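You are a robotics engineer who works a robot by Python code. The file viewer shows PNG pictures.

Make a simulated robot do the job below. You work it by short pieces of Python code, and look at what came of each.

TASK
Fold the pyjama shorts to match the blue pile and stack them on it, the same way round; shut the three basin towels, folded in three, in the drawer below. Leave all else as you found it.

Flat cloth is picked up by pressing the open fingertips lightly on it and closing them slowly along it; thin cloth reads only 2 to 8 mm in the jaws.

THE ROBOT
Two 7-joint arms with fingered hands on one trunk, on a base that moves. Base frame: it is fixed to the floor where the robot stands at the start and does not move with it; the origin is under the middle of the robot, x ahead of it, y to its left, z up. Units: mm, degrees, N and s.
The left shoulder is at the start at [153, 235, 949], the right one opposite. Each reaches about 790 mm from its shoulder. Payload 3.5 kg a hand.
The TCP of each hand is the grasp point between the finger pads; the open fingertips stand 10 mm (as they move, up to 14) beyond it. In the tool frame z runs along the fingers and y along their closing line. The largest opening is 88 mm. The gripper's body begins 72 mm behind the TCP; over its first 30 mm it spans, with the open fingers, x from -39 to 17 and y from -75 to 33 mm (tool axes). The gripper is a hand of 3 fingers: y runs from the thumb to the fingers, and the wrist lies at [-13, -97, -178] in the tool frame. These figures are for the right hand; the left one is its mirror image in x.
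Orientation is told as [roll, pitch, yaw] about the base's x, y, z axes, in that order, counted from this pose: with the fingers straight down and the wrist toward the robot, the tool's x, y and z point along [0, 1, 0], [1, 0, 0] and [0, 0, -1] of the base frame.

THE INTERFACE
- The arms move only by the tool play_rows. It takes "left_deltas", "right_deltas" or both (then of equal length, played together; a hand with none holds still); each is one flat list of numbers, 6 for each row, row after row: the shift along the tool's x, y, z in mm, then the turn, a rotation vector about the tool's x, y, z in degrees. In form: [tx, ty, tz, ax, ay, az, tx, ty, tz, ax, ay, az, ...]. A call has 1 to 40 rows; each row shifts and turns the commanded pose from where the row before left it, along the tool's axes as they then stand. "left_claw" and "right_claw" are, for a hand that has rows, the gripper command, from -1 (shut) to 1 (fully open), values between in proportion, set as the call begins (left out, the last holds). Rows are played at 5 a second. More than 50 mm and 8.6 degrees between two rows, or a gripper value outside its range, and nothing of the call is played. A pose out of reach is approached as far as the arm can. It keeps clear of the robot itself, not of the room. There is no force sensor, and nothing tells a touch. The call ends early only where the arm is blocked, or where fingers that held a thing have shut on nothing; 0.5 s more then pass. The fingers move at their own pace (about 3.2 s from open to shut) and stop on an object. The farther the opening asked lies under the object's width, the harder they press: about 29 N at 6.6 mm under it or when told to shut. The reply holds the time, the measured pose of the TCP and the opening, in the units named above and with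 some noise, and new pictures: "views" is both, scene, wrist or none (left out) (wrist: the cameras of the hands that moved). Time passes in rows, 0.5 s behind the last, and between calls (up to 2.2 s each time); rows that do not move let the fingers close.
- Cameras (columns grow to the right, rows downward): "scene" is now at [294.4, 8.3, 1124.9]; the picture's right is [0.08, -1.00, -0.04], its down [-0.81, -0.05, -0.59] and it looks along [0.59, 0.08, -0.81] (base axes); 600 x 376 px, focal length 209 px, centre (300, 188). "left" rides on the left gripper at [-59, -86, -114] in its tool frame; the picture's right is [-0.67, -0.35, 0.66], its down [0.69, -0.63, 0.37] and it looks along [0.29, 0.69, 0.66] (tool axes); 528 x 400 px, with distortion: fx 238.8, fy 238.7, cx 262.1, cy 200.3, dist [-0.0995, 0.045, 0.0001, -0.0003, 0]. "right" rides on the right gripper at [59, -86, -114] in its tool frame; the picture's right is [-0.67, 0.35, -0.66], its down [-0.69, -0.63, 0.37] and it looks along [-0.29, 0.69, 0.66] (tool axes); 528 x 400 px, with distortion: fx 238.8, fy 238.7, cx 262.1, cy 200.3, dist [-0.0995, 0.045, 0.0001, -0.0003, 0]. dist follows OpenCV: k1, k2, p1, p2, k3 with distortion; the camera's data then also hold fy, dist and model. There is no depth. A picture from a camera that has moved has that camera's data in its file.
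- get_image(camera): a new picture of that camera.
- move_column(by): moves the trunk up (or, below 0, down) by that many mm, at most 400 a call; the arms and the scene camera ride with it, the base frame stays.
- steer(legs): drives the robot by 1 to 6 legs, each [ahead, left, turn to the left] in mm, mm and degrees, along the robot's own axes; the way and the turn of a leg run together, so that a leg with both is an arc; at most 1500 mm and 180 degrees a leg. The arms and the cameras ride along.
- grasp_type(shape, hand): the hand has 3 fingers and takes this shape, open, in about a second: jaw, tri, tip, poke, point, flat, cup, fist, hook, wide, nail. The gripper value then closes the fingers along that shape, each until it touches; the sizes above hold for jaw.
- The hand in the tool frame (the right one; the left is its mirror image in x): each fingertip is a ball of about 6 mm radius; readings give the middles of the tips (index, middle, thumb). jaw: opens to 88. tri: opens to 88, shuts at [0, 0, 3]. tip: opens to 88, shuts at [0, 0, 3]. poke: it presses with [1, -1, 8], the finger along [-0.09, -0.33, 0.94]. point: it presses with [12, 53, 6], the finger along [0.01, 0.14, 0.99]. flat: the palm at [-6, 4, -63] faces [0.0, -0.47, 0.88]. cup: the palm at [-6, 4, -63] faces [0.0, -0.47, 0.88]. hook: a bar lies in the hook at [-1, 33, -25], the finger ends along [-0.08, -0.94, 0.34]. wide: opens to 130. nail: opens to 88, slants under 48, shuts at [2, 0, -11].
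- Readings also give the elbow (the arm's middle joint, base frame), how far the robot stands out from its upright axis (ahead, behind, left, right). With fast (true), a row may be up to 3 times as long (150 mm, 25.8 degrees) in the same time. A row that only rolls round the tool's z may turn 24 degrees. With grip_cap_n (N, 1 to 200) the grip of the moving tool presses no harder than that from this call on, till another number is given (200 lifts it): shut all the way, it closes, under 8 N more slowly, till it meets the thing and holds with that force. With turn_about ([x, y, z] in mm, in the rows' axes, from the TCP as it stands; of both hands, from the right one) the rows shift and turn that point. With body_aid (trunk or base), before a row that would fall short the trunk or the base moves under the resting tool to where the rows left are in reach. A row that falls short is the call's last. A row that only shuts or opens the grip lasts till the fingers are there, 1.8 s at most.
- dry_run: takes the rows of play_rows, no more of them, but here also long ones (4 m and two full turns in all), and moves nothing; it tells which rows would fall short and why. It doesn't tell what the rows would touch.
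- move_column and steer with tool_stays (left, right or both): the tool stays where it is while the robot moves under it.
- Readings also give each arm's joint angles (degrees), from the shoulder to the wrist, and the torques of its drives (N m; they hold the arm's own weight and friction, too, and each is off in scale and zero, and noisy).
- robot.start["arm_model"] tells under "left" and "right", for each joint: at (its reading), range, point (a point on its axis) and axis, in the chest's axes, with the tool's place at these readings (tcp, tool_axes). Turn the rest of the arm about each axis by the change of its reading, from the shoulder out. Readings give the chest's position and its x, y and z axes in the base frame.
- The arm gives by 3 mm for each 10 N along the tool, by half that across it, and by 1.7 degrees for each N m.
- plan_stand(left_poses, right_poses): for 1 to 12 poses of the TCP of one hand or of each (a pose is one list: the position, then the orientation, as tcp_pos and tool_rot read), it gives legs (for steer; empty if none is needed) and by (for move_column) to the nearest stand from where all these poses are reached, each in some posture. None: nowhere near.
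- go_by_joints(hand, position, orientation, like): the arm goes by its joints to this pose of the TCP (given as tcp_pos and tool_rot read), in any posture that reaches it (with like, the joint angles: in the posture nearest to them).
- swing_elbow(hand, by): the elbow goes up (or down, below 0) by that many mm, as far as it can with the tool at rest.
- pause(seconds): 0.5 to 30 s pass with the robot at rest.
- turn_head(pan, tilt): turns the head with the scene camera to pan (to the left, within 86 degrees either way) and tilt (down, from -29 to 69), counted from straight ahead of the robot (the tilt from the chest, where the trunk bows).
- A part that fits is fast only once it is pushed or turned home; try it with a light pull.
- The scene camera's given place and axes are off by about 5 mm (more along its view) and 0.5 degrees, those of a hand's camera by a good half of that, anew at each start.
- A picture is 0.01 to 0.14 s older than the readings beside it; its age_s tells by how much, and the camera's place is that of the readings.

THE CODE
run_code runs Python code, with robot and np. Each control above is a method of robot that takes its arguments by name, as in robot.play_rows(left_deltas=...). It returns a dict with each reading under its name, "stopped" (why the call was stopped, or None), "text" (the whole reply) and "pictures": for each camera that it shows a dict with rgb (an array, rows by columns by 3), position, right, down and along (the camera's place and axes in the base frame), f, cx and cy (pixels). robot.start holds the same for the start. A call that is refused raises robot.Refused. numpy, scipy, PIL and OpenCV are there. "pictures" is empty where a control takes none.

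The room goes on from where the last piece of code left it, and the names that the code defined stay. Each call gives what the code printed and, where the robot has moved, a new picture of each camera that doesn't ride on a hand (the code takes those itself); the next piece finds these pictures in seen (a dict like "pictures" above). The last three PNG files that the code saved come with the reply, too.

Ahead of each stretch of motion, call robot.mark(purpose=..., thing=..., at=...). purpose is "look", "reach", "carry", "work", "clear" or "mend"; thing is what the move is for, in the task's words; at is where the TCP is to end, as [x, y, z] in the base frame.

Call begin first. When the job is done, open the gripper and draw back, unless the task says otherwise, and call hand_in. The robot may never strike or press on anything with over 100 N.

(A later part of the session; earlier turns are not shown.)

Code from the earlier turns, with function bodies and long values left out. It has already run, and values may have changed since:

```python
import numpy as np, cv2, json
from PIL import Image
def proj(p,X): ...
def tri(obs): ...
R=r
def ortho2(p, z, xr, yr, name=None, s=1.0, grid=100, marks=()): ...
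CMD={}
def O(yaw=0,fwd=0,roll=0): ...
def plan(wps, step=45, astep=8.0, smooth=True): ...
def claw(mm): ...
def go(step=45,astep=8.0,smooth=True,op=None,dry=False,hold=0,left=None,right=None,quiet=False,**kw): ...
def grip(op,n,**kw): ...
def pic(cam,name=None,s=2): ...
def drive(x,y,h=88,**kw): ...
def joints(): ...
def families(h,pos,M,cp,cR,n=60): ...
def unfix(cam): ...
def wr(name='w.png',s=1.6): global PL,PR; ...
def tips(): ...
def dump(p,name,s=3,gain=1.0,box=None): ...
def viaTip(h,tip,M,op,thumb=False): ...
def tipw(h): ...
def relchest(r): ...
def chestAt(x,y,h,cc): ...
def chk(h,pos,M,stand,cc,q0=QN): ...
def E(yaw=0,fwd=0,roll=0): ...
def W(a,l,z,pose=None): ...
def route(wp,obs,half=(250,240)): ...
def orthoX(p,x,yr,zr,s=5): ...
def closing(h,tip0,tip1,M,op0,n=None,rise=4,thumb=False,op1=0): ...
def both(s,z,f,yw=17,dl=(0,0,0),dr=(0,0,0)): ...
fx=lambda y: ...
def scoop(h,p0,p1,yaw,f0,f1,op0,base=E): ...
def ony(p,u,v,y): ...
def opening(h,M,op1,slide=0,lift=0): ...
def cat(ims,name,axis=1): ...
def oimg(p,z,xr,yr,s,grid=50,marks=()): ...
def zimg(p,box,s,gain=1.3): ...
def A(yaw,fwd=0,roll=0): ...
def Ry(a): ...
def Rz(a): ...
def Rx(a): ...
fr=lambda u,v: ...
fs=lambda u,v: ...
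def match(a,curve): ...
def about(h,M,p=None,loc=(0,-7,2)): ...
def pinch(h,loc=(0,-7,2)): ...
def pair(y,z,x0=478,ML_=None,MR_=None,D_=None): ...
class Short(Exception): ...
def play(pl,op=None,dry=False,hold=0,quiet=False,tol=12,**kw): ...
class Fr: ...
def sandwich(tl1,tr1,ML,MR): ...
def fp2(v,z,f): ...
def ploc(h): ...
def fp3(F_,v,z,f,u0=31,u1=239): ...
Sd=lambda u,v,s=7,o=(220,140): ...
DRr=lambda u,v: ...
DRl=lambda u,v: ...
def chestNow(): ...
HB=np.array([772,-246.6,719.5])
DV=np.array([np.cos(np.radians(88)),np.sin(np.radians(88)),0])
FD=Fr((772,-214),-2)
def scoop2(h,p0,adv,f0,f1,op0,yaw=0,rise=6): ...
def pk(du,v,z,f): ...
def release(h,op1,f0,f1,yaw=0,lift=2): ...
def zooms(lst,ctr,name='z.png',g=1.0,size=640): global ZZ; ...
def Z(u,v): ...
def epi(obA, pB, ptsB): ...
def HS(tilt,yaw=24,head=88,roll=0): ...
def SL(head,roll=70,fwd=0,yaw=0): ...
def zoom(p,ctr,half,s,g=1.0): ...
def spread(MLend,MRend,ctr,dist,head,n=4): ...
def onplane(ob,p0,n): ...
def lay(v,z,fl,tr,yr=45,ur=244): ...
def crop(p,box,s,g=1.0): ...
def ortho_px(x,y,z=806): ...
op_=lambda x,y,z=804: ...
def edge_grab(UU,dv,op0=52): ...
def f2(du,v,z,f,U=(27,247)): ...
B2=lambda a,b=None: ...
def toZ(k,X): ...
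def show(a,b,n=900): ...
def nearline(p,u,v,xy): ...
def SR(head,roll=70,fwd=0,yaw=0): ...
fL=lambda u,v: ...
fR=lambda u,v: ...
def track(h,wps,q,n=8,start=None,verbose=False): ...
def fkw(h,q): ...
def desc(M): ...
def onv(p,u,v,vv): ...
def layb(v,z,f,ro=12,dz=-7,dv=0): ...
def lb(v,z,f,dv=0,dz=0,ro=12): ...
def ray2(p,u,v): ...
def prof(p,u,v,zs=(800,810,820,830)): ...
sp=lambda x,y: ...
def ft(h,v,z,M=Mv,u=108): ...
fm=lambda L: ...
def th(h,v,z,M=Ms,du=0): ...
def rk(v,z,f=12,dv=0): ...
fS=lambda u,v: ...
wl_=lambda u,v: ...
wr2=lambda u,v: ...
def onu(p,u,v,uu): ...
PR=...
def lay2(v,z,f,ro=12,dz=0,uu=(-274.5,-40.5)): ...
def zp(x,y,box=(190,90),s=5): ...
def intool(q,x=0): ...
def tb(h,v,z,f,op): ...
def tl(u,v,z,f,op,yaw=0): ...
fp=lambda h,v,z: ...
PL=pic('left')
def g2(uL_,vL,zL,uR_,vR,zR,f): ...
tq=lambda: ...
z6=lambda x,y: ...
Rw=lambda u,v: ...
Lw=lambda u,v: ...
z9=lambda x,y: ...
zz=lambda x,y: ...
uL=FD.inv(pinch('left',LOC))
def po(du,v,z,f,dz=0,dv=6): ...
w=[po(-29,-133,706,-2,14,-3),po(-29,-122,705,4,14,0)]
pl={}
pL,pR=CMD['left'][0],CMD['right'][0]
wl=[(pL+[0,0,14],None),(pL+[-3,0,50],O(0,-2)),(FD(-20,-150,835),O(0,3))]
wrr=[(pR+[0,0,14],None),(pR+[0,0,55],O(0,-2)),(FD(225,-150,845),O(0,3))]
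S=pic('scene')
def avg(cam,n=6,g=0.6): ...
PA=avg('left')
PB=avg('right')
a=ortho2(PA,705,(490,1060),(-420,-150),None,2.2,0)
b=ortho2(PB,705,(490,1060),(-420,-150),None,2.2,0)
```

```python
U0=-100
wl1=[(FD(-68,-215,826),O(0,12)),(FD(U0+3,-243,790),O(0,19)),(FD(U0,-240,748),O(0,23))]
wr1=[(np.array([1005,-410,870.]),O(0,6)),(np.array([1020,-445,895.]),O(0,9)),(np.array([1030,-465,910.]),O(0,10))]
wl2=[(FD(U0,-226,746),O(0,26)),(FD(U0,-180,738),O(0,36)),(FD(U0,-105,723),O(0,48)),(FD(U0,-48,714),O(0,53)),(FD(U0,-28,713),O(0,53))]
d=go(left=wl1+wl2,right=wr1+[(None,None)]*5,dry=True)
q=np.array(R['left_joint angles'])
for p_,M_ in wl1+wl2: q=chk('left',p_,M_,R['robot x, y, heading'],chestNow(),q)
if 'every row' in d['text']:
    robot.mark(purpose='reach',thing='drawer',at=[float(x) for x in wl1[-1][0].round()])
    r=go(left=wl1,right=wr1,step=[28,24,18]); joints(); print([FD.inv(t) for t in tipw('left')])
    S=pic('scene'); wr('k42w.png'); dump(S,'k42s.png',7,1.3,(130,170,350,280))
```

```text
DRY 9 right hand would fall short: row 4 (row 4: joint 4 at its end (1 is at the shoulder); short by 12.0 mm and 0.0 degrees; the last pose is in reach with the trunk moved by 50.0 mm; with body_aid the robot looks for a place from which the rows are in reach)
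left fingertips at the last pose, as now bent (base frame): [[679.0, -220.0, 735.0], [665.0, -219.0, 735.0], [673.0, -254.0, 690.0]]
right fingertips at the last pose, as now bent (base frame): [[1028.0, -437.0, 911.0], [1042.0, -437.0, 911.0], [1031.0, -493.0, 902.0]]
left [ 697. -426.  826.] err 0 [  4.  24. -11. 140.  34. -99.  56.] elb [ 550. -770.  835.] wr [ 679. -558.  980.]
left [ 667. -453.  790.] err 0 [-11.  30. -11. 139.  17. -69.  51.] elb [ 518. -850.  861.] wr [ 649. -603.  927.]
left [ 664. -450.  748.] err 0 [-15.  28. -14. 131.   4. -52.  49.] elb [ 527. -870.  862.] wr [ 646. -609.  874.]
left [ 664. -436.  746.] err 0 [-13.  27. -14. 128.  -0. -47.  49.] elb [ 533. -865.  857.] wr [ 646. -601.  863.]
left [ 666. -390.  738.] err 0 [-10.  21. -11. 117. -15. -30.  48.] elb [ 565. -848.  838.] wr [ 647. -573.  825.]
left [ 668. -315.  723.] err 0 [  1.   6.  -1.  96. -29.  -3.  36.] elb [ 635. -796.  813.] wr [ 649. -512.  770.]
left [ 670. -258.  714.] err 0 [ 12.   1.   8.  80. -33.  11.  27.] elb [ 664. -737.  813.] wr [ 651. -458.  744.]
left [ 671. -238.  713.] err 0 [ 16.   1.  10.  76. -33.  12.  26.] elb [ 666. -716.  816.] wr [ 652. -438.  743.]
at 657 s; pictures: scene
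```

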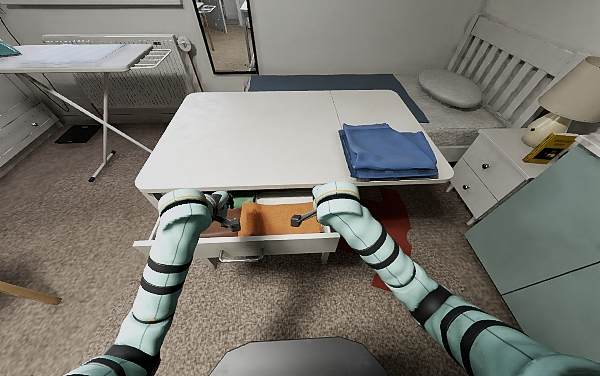

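```python
U0=112
wr1=[(FD(165,-212,828),O(0,12)),(FD(U0+6,-243,790),O(0,19)),(FD(U0,-240,748),O(0,23))]
wr2=[(FD(U0,-226,746),O(0,26)),(FD(U0,-180,738),O(0,35)),(FD(U0,-105,724),O(0,46)),(FD(U0,-48,715),O(0,52)),(FD(U0,-26,714),O(0,52))]
d=go(right=wr1+wr2,dry=True)
q=np.array(R['right_joint angles'])
for p_,M_ in wr1+wr2: q=chk('right',p_,M_,R['robot x, y, heading'],chestNow(),q)
```

```text
DRY 10 every row is in reach
right fingertips at the last pose, as now bent (base frame): [[881.0, -223.0, 733.0], [895.0, -225.0, 734.0], [884.0, -259.0, 689.0]]
right [ 930. -432.  828.] err 0 [  32.   11.  -50.  123.   25. -126.   98.] elb [1170. -657.  842.] wr [ 938. -564.  982.]
right [ 881. -461.  790.] err 0 [  32.    9.  -65.  115.   10. -121.  108.] elb [1157. -664.  838.] wr [ 889. -611.  927.]
right [ 876. -458.  748.] err 0 [  34.   11.  -72.  107.    3. -113.  115.] elb [1165. -658.  841.] wr [ 883. -617.  874.]
right [ 876. -444.  746.] err 0 [  36.   11.  -73.  105.    0. -111.  117.] elb [1167. -649.  845.] wr [ 883. -609.  863.]
right [ 878. -398.  738.] err 0 [  41.   12.  -76.   95.   -7. -104.  123.] elb [1166. -623.  860.] wr [ 884. -579.  828.]
right [ 880. -323.  724.] err 0 [ 49.  10. -80.  75. -17. -94. 134.] elb [1144. -591.  881.] wr [ 886. -518.  778.]
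right [ 882. -266.  715.] err 0 [ 55.   4. -83.  54. -23. -86. 144.] elb [1108. -576.  897.] wr [ 888. -466.  748.]
right [ 883. -244.  714.] err 0 [ 57.   1. -84.  47. -24. -81. 146.] elb [1092. -570.  906.] wr [ 889. -444.  747.]
at 657 s; pictures: scene
```

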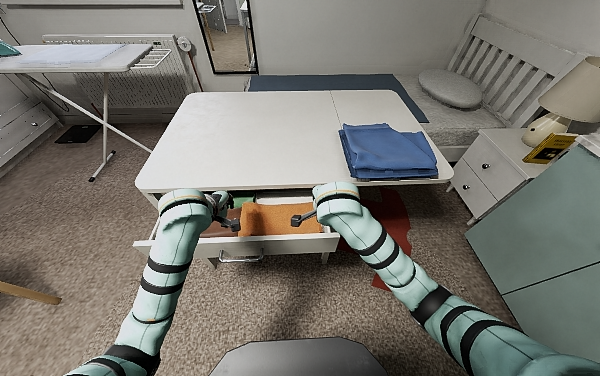

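```python
robot.mark(purpose='reach',thing='drawer',at=[float(x) for x in wr1[-1][0].round()])
r=go(right=wr1,step=[30,26,18]); joints(); print([FD.inv(t) for t in tipw('right')]); tq()
robot.mark(purpose='work',thing='drawer',at=[float(x) for x in wr2[-1][0].round()])
r=go(right=wr2,step=[7,18,24,20,7]); tq(); print([FD.inv(t) for t in tipw('right')], FD.inv(np.array(R['right_tcp_pos']))); joints()
S=pic('scene'); wr('k43w.png'); dump(S,'k43s.png',7,1.3,(130,150,370,260))
for nm,P_ in dict(bar=HB,l=HB+[-55,2,0],r=HB+[55,-2,0]).items(): print(nm,(proj(PR,P_)+[528,0])*1.6,(proj(PL,P_))*1.6)
```

```text
t: 658.7 | stopped: None | left_tcp_pos: [748.8, -363.2, 835.4] | left_tool_rot: [0.1, -2.9, 87.9] | left_opening: 44.2 | right_tcp_pos: [877.3, -457.7, 747.8] | right_tool_rot: [0.2, -23.1, 87.8] | right_opening: 44.4 | robot x, y, heading: [909.2, -846.9, 87.9]
[[23.8, 13.8, -11.7, 125.3, 43.2, -119.9, 63.2], [32.6, 10.7, -71.6, 108.0, 1.5, -113.2, 114.3]] [[617.0, -666.0, 834.0], [1166.0, -662.0, 838.0]] [-199.0, 256.0]
[array([ 109.2, -212.8,  755.2]), array([ 122.3, -212.6,  755.3]), array([ 113.1, -265.7,  732.9])]
[[6.55, -3.18, 2.69, 4.82, -0.35, -0.08, 0.04]]
t: 661.9 | stopped: None | left_tcp_pos: [748.5, -364.3, 835.9] | left_tool_rot: [0.1, -3.0, 87.9] | left_opening: 44.2 | right_tcp_pos: [883.3, -248.7, 716.1] | right_tool_rot: [0.2, -52.6, 87.9] | right_opening: 43.8 | robot x, y, heading: [909.2, -846.9, 87.9]
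[[13.31, 3.03, 4.87, 0.1, 0.28, 0.13, 0.04]]
[array([107.8, -12.3, 736. ]), array([120.9, -10.7, 736.1]), array([111.9, -45.9, 690.4])] [112.4 -30.8 716.1]
[[23.8, 13.9, -11.8, 125.0, 43.2, -119.6, 63.1], [55.1, 2.3, -80.6, 49.6, -27.2, -81.9, 143.7]] [[617.0, -666.0, 835.0], [1100.0, -574.0, 899.0]] [-199.0, 256.0]
bar [1021.07  162.22] [492.13 306.61]
l [840.92  -5.61] [445.31 351.73]
r [1145.74  282.44] [542.95 257.26]
at 662 s; pictures: scene, k43w.png, k43s.png
```

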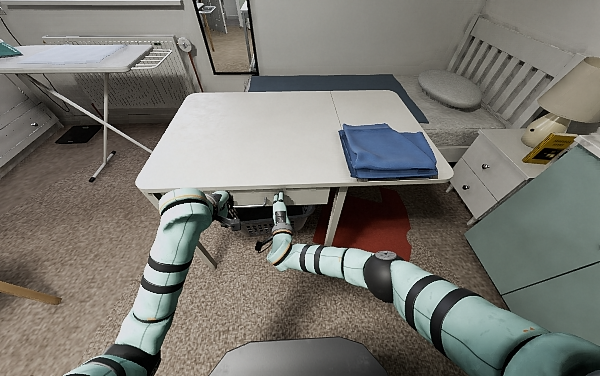

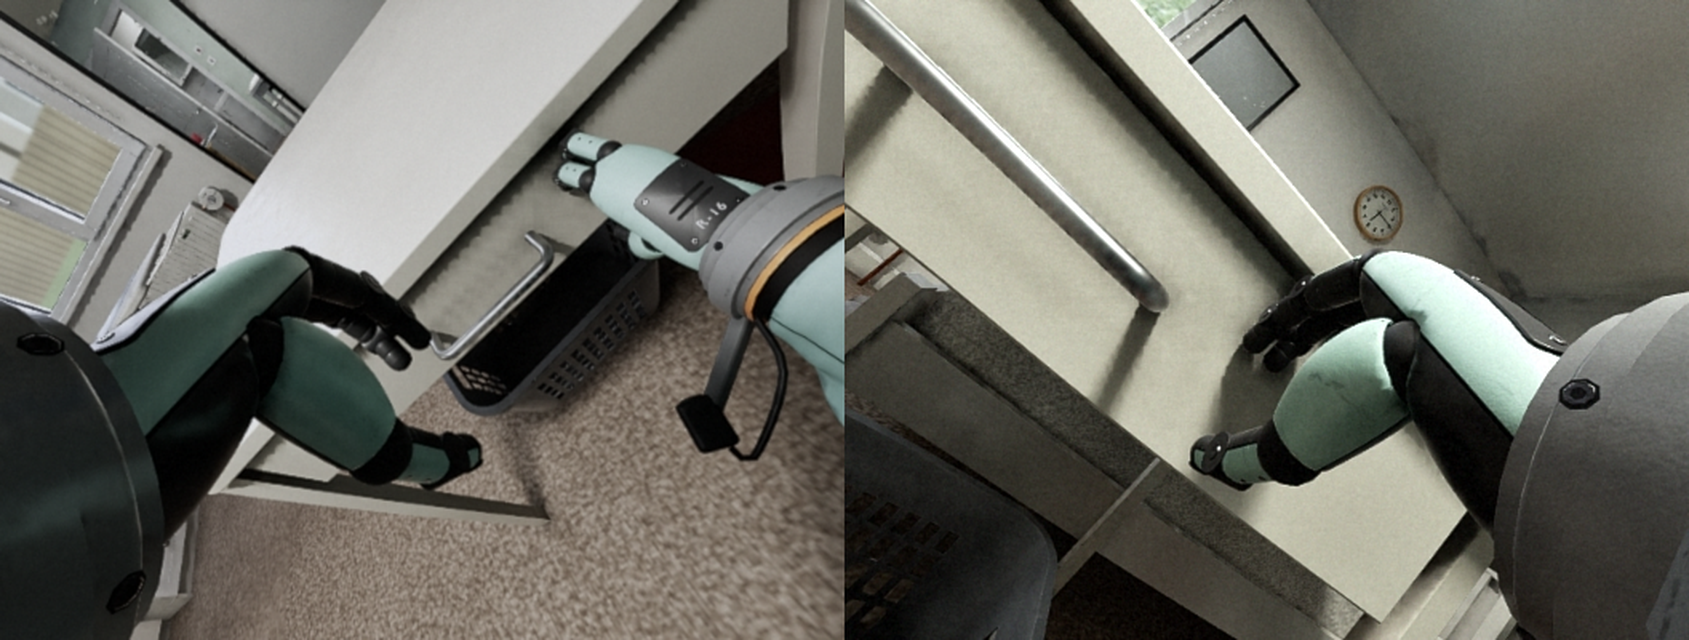

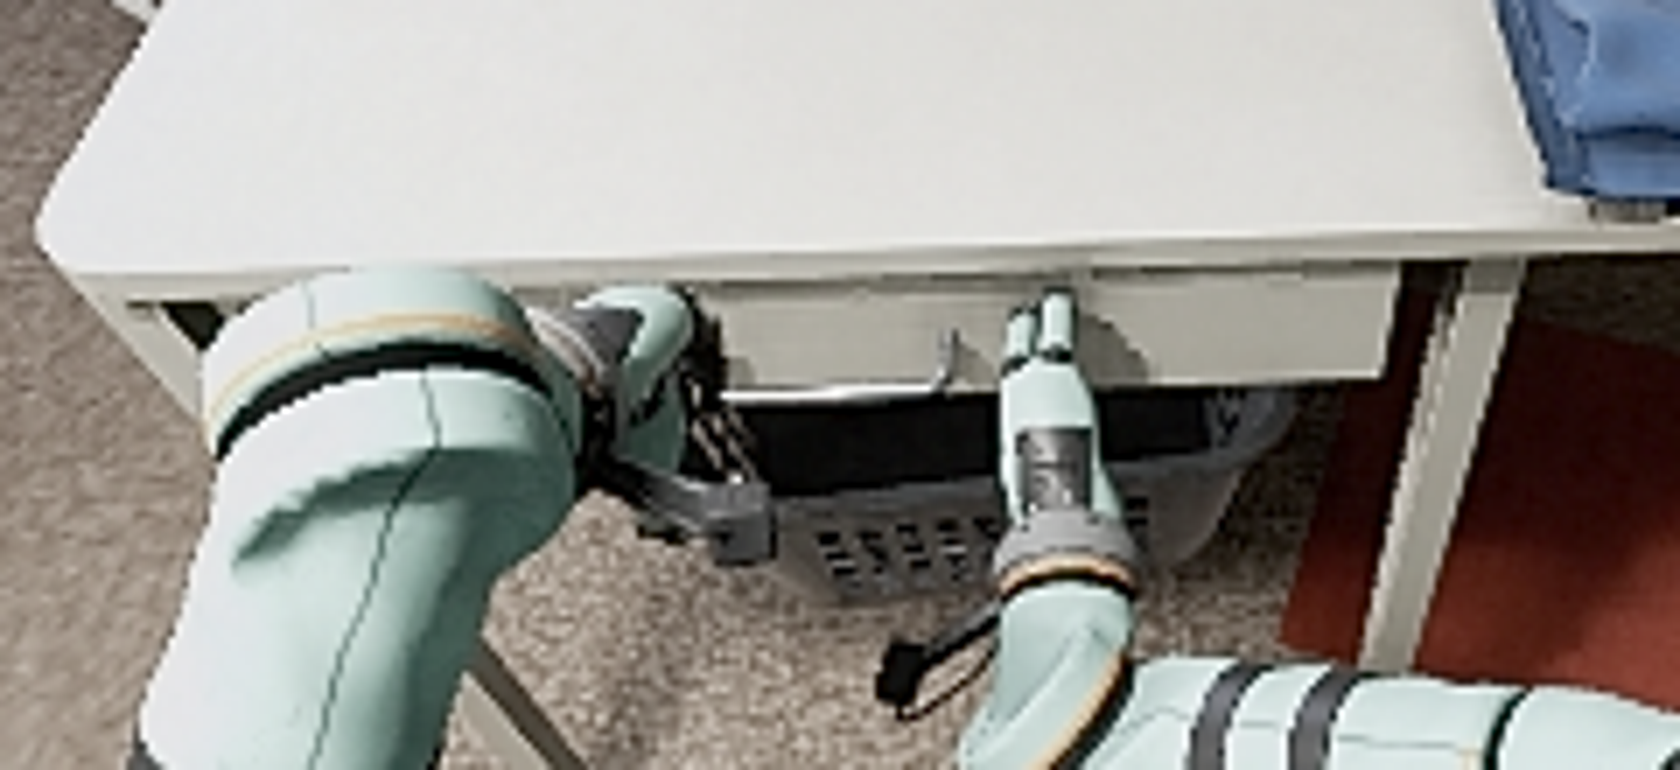

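```python
r=play({'right':[(FD(U0,-23.5,714),O(0,52)),(FD(U0,-21,714),O(0,52))]},hold=1); tq(); print([FD.inv(t) for t in tipw('right')], FD.inv(np.array(R['right_tcp_pos'])))
PL0=PL; PL=pic('left')
a=np.asarray(PL0['rgb'])[120:240,250:370].astype(np.uint8); b=np.asarray(PL['rgb'])[120:240,250:370].astype(np.uint8)
Image.fromarray(np.hstack([a,b])).resize((1680,840),Image.BICUBIC).save('k44.png')
g0=cv2.cvtColor(np.asarray(PL0['rgb']).astype(np.uint8),cv2.COLOR_RGB2GRAY).astype(np.float32); g1=cv2.cvtColor(np.asarray(PL['rgb']).astype(np.uint8),cv2.COLOR_RGB2GRAY).astype(np.float32)
def shift(box):
    x0,y0,x1,y1=box; Wm=np.eye(2,3,dtype=np.float32); cc,Wm=cv2.findTransformECC(g0[y0:y1,x0:x1],g1[y0:y1,x0:x1],Wm,cv2.MOTION_TRANSLATION); return Wm[:,2].round(2)
print('handle',shift((322,138,350,168)),'ref table corner',shift((120,130,170,170)),'basket',shift((335,205,385,250)), '1mm=',(proj(PL,HB+DV)-proj(PL,HB)).round(2))
```

```text
t: 662.7 | stopped: None | left_tcp_pos: [748.8, -364.6, 836.1] | left_tool_rot: [0.1, -3.0, 87.9] | left_opening: 44.2 | right_tcp_pos: [883.2, -243.9, 716.1] | right_tool_rot: [0.3, -52.6, 87.8] | right_opening: 43.8 | robot x, y, heading: [909.2, -846.9, 87.9]
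[[14.35, 2.62, 4.82, 0.26, 0.1, 0.26, 0.11]]
[array([107.5,  -7.6, 736. ]), array([120.3,  -6.8, 736.3]), array([111.6, -41.1, 690.4])] [112.2 -26.  716.1]
handle [-2.45 -1.52] ref table corner [0.1  0.09] basket [0.01 0.07] 1mm= [-0.35 -0.45]
at 663 s; pictures: scene, k44.png
```

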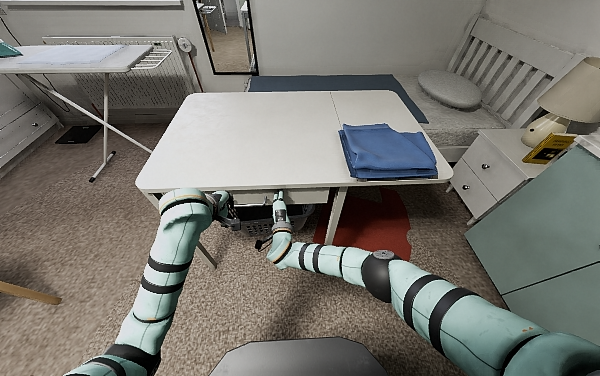

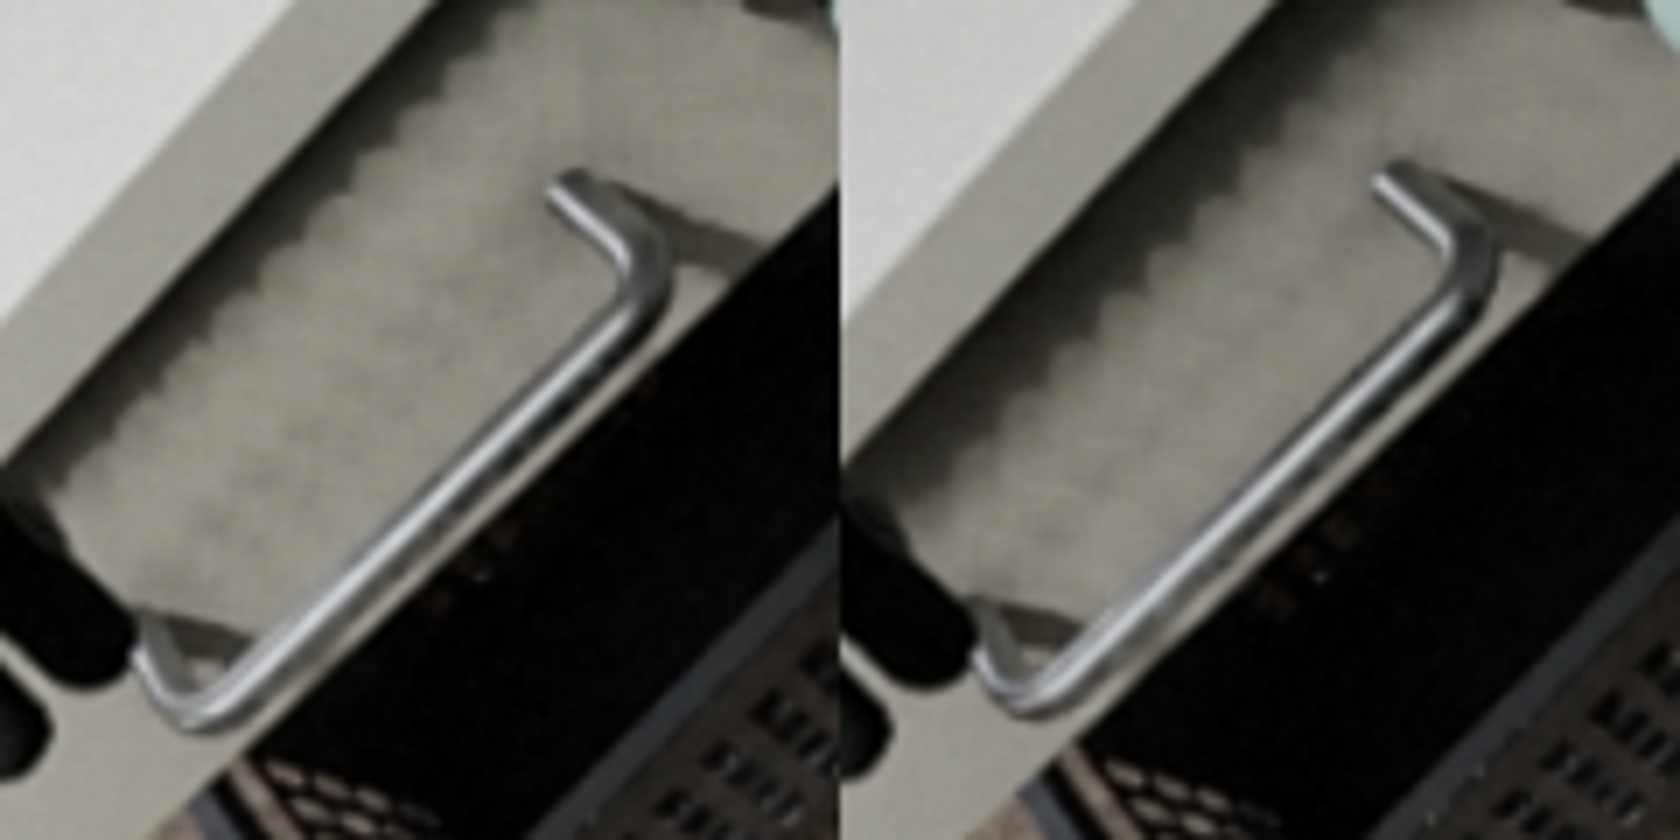

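```python
r=play({'right':[(FD(U0,-17.5,714),O(0,52))]},hold=1); tq(); print([FD.inv(t) for t in tipw('right')], FD.inv(np.array(R['right_tcp_pos'])))
g0=g1; PL=pic('left'); g1=cv2.cvtColor(np.asarray(PL['rgb']).astype(np.uint8),cv2.COLOR_RGB2GRAY).astype(np.float32)
print('handle',shift((320,136,348,166)),'ref',shift((120,130,170,170)),shift((335,205,385,250)))
```

```text
t: 663.6 | stopped: None | left_tcp_pos: [748.7, -364.9, 836.2] | left_tool_rot: [0.1, -3.0, 87.9] | left_opening: 44.2 | right_tcp_pos: [882.9, -242.6, 717.2] | right_tool_rot: [0.4, -52.8, 87.7] | right_opening: 41.9 | robot x, y, heading: [909.2, -847.0, 87.9]
[[16.46, 3.5, 6.05, -0.98, -0.02, 0.16, 0.16]]
[array([106.6,  -7.3, 735.2]), array([121.5,  -6.3, 736.7]), array([111.3, -39.7, 691.4])] [111.8 -24.7 717.2]
handle [-0.07 -0.14] ref [ 0.08 -0.09] [-0.03 -0.06]
at 664 s; pictures: scene
```

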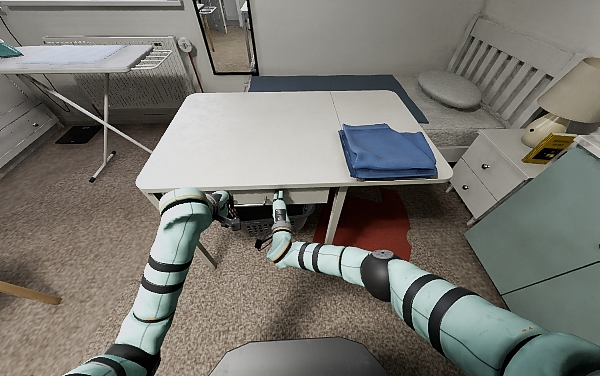

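```python
wrr=[(FD(U0,-50,716),O(0,52)),(FD(135,-125,755),O(0,36)),(FD(205,-158,825),O(0,14))]
pL=CMD['left'][0]
wl=[(pL,None),(pL+[-12,-3,0],O(0,8)),(pL+[-28,-8,0],O(0,14))]
d=go(left=wl,right=wrr,step=[14,32,36],dry=True)
if 'every row' in d['text']:
    robot.mark(purpose='clear',thing='drawer',at=[float(x) for x in wrr[-1][0].round()])
    r=go(left=wl,right=wrr,step=[14,30,32],op=B2(88)); joints()
S=pic('scene'); wr('k45w.png'); dump(S,'k45s.png',2.6,1.2); dump(S,'k45p.png',9,1.2,(320,105,470,200))
print('handle',(proj(PR,HB)+[528,0])*1.6,proj(PL,HB)*1.6)
```

```text
DRY 8 every row is in reach
left fingertips at the last pose, as now bent (base frame): [[727.0, -344.0, 840.0], [713.0, -343.0, 840.0], [720.0, -399.0, 827.0]]
right fingertips at the last pose, as now bent (base frame): [[970.0, -354.0, 828.0], [985.0, -353.0, 828.0], [973.0, -406.0, 815.0]]
t: 666.0 | stopped: None | left_tcp_pos: [720.7, -371.1, 835.2] | left_tool_rot: [0.3, -13.9, 87.8] | left_opening: 81.2 | right_tcp_pos: [973.4, -379.2, 824.5] | right_tool_rot: [0.3, -14.0, 88.2] | right_opening: 80.9 | robot x, y, heading: [909.2, -846.9, 87.9]
[[14.7, 22.9, -13.8, 131.7, 32.1, -99.2, 58.5], [40.4, 25.5, -50.4, 121.0, 32.3, -115.2, 101.9]] [[565.0, -712.0, 837.0], [1239.0, -612.0, 883.0]] [-199.0, 256.0]
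handle [974.47 137.67] [540.4  305.53]
at 666 s; pictures: scene, k45w.png, k45s.png, k45p.png
```

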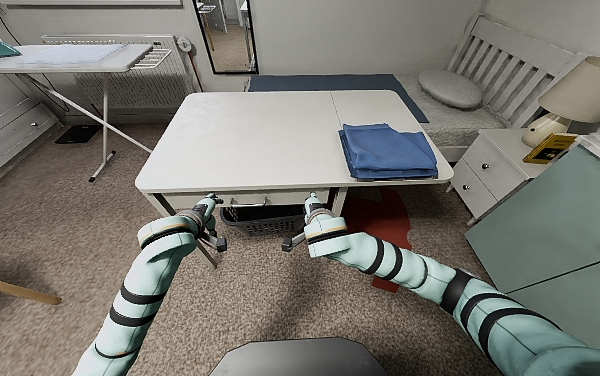

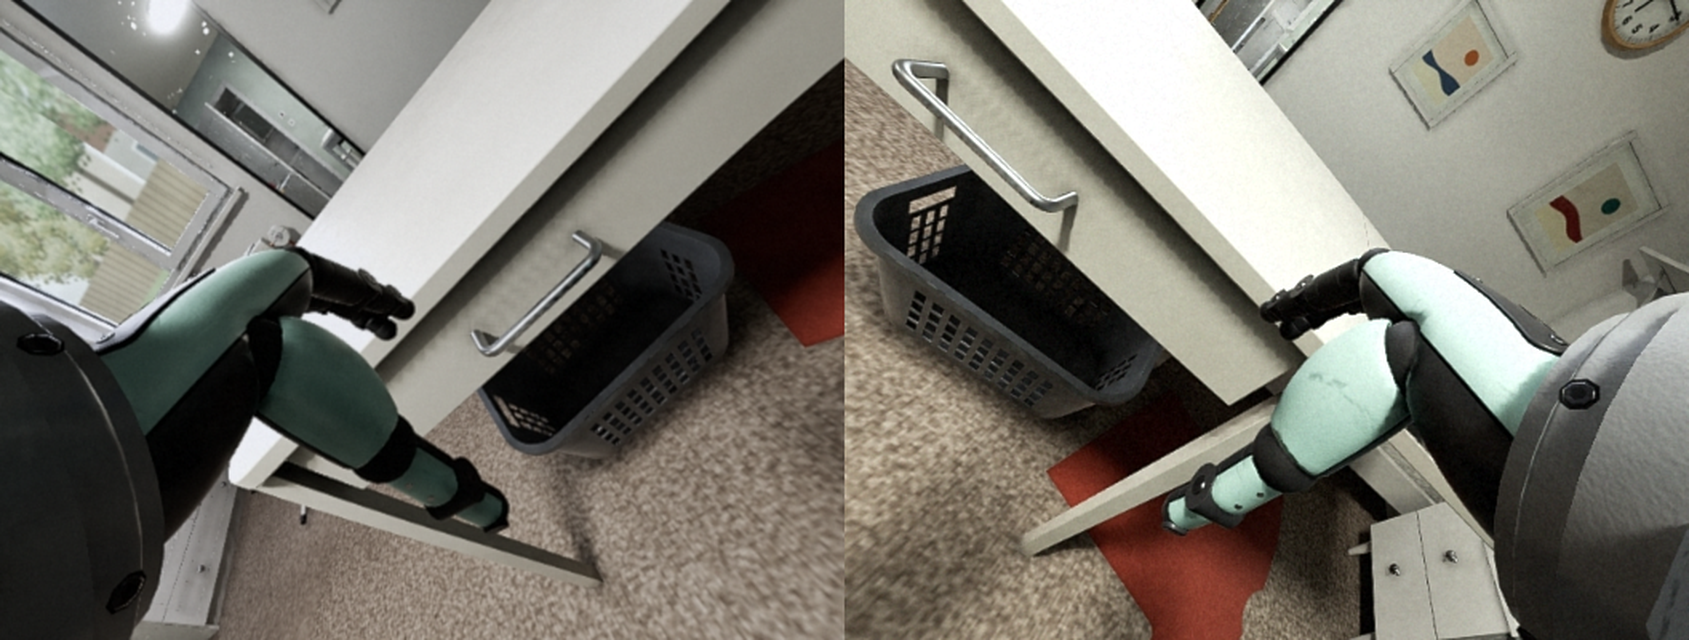

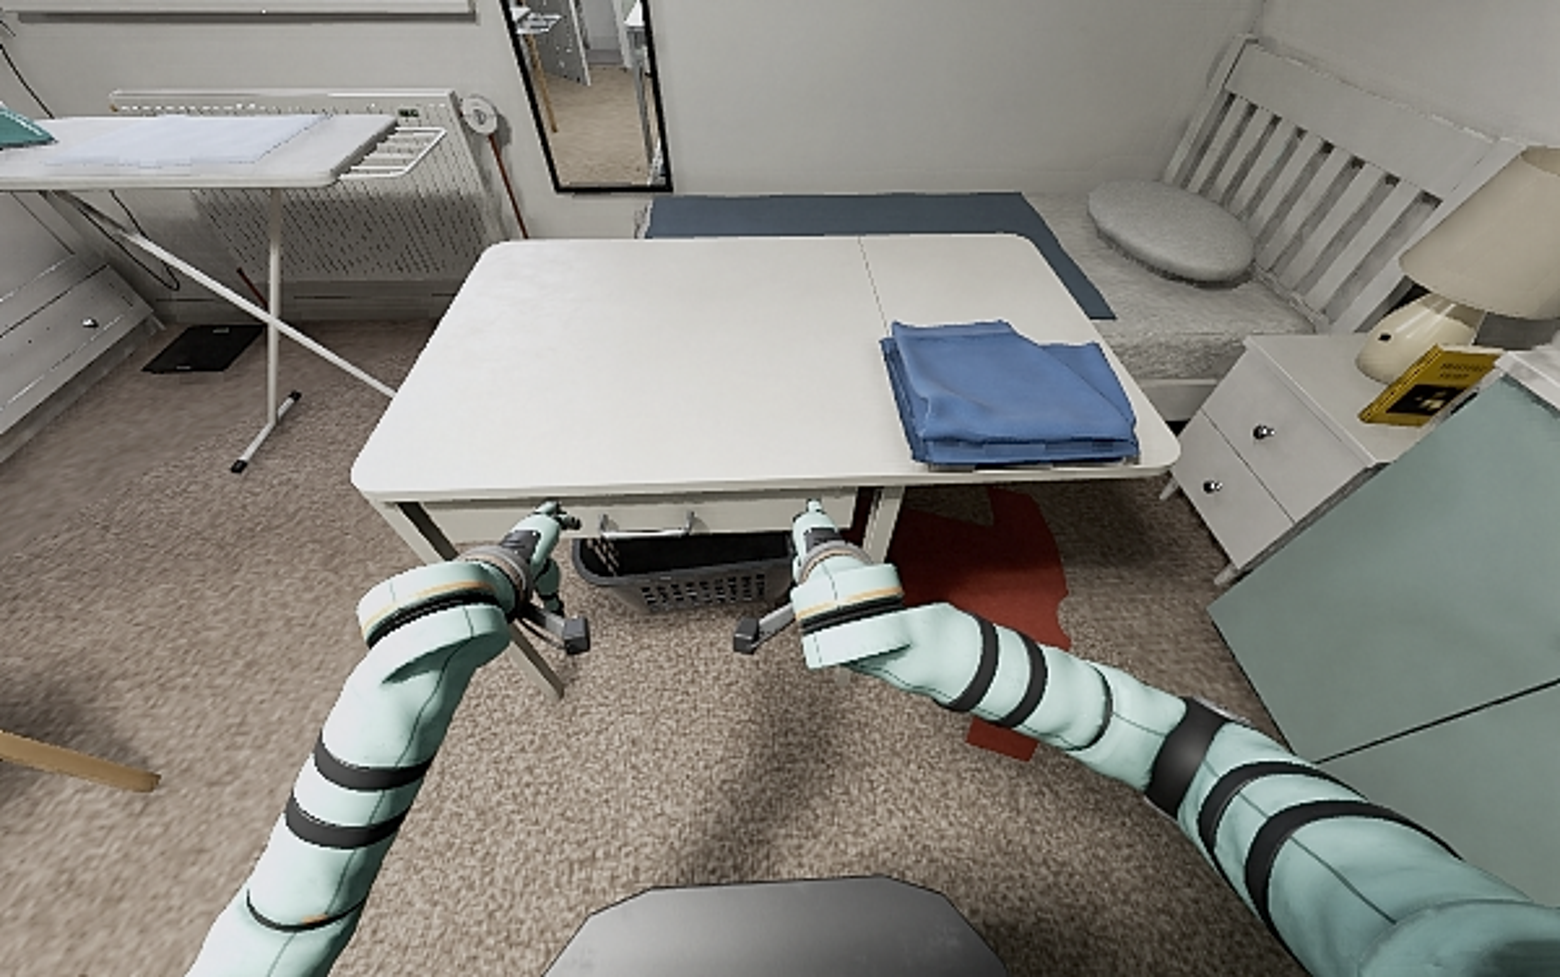

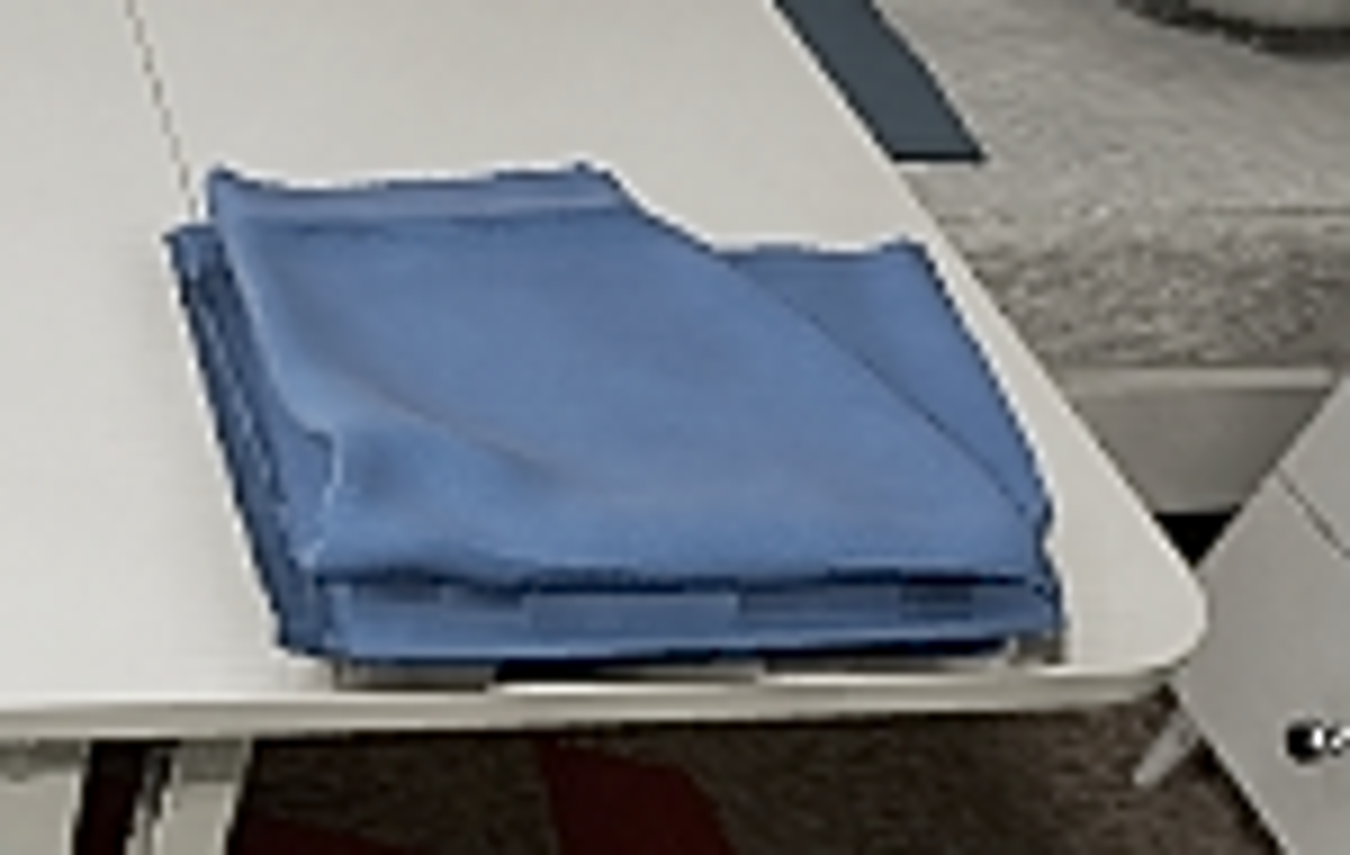

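```python
Image.fromarray(np.asarray(robot.start['pictures']['scene']['rgb']).astype(np.uint8)).resize((1560,978),Image.BICUBIC).save('k46.png')
```

```text
at 666 s; pictures: k46.png
```

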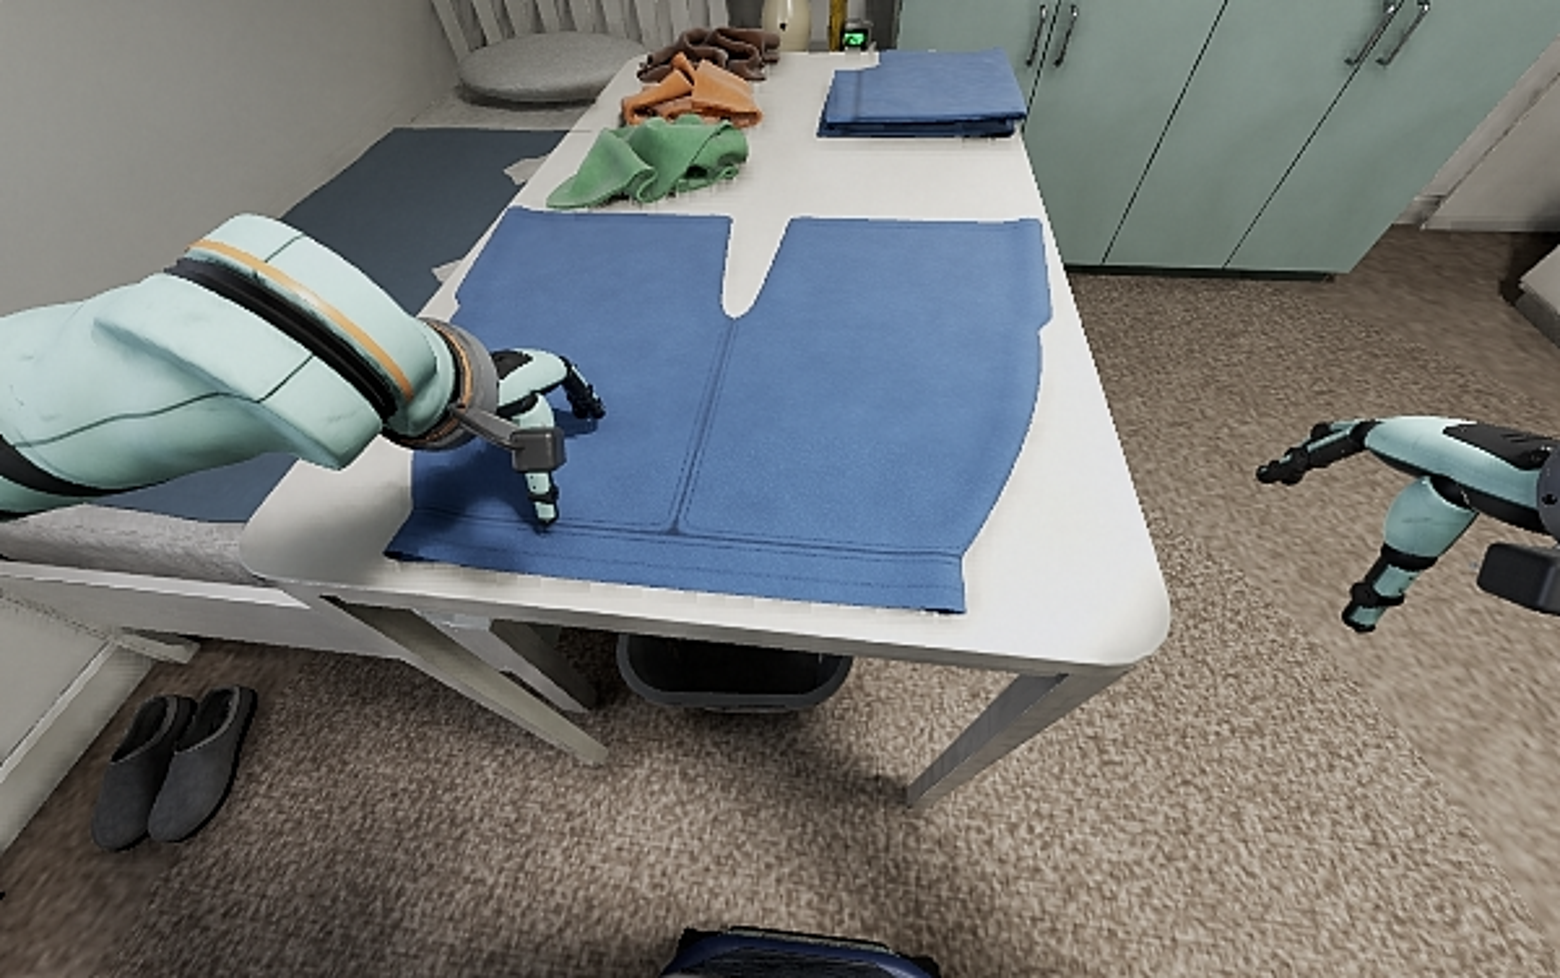

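Request:
hand_in()

```text
Handed in.
```

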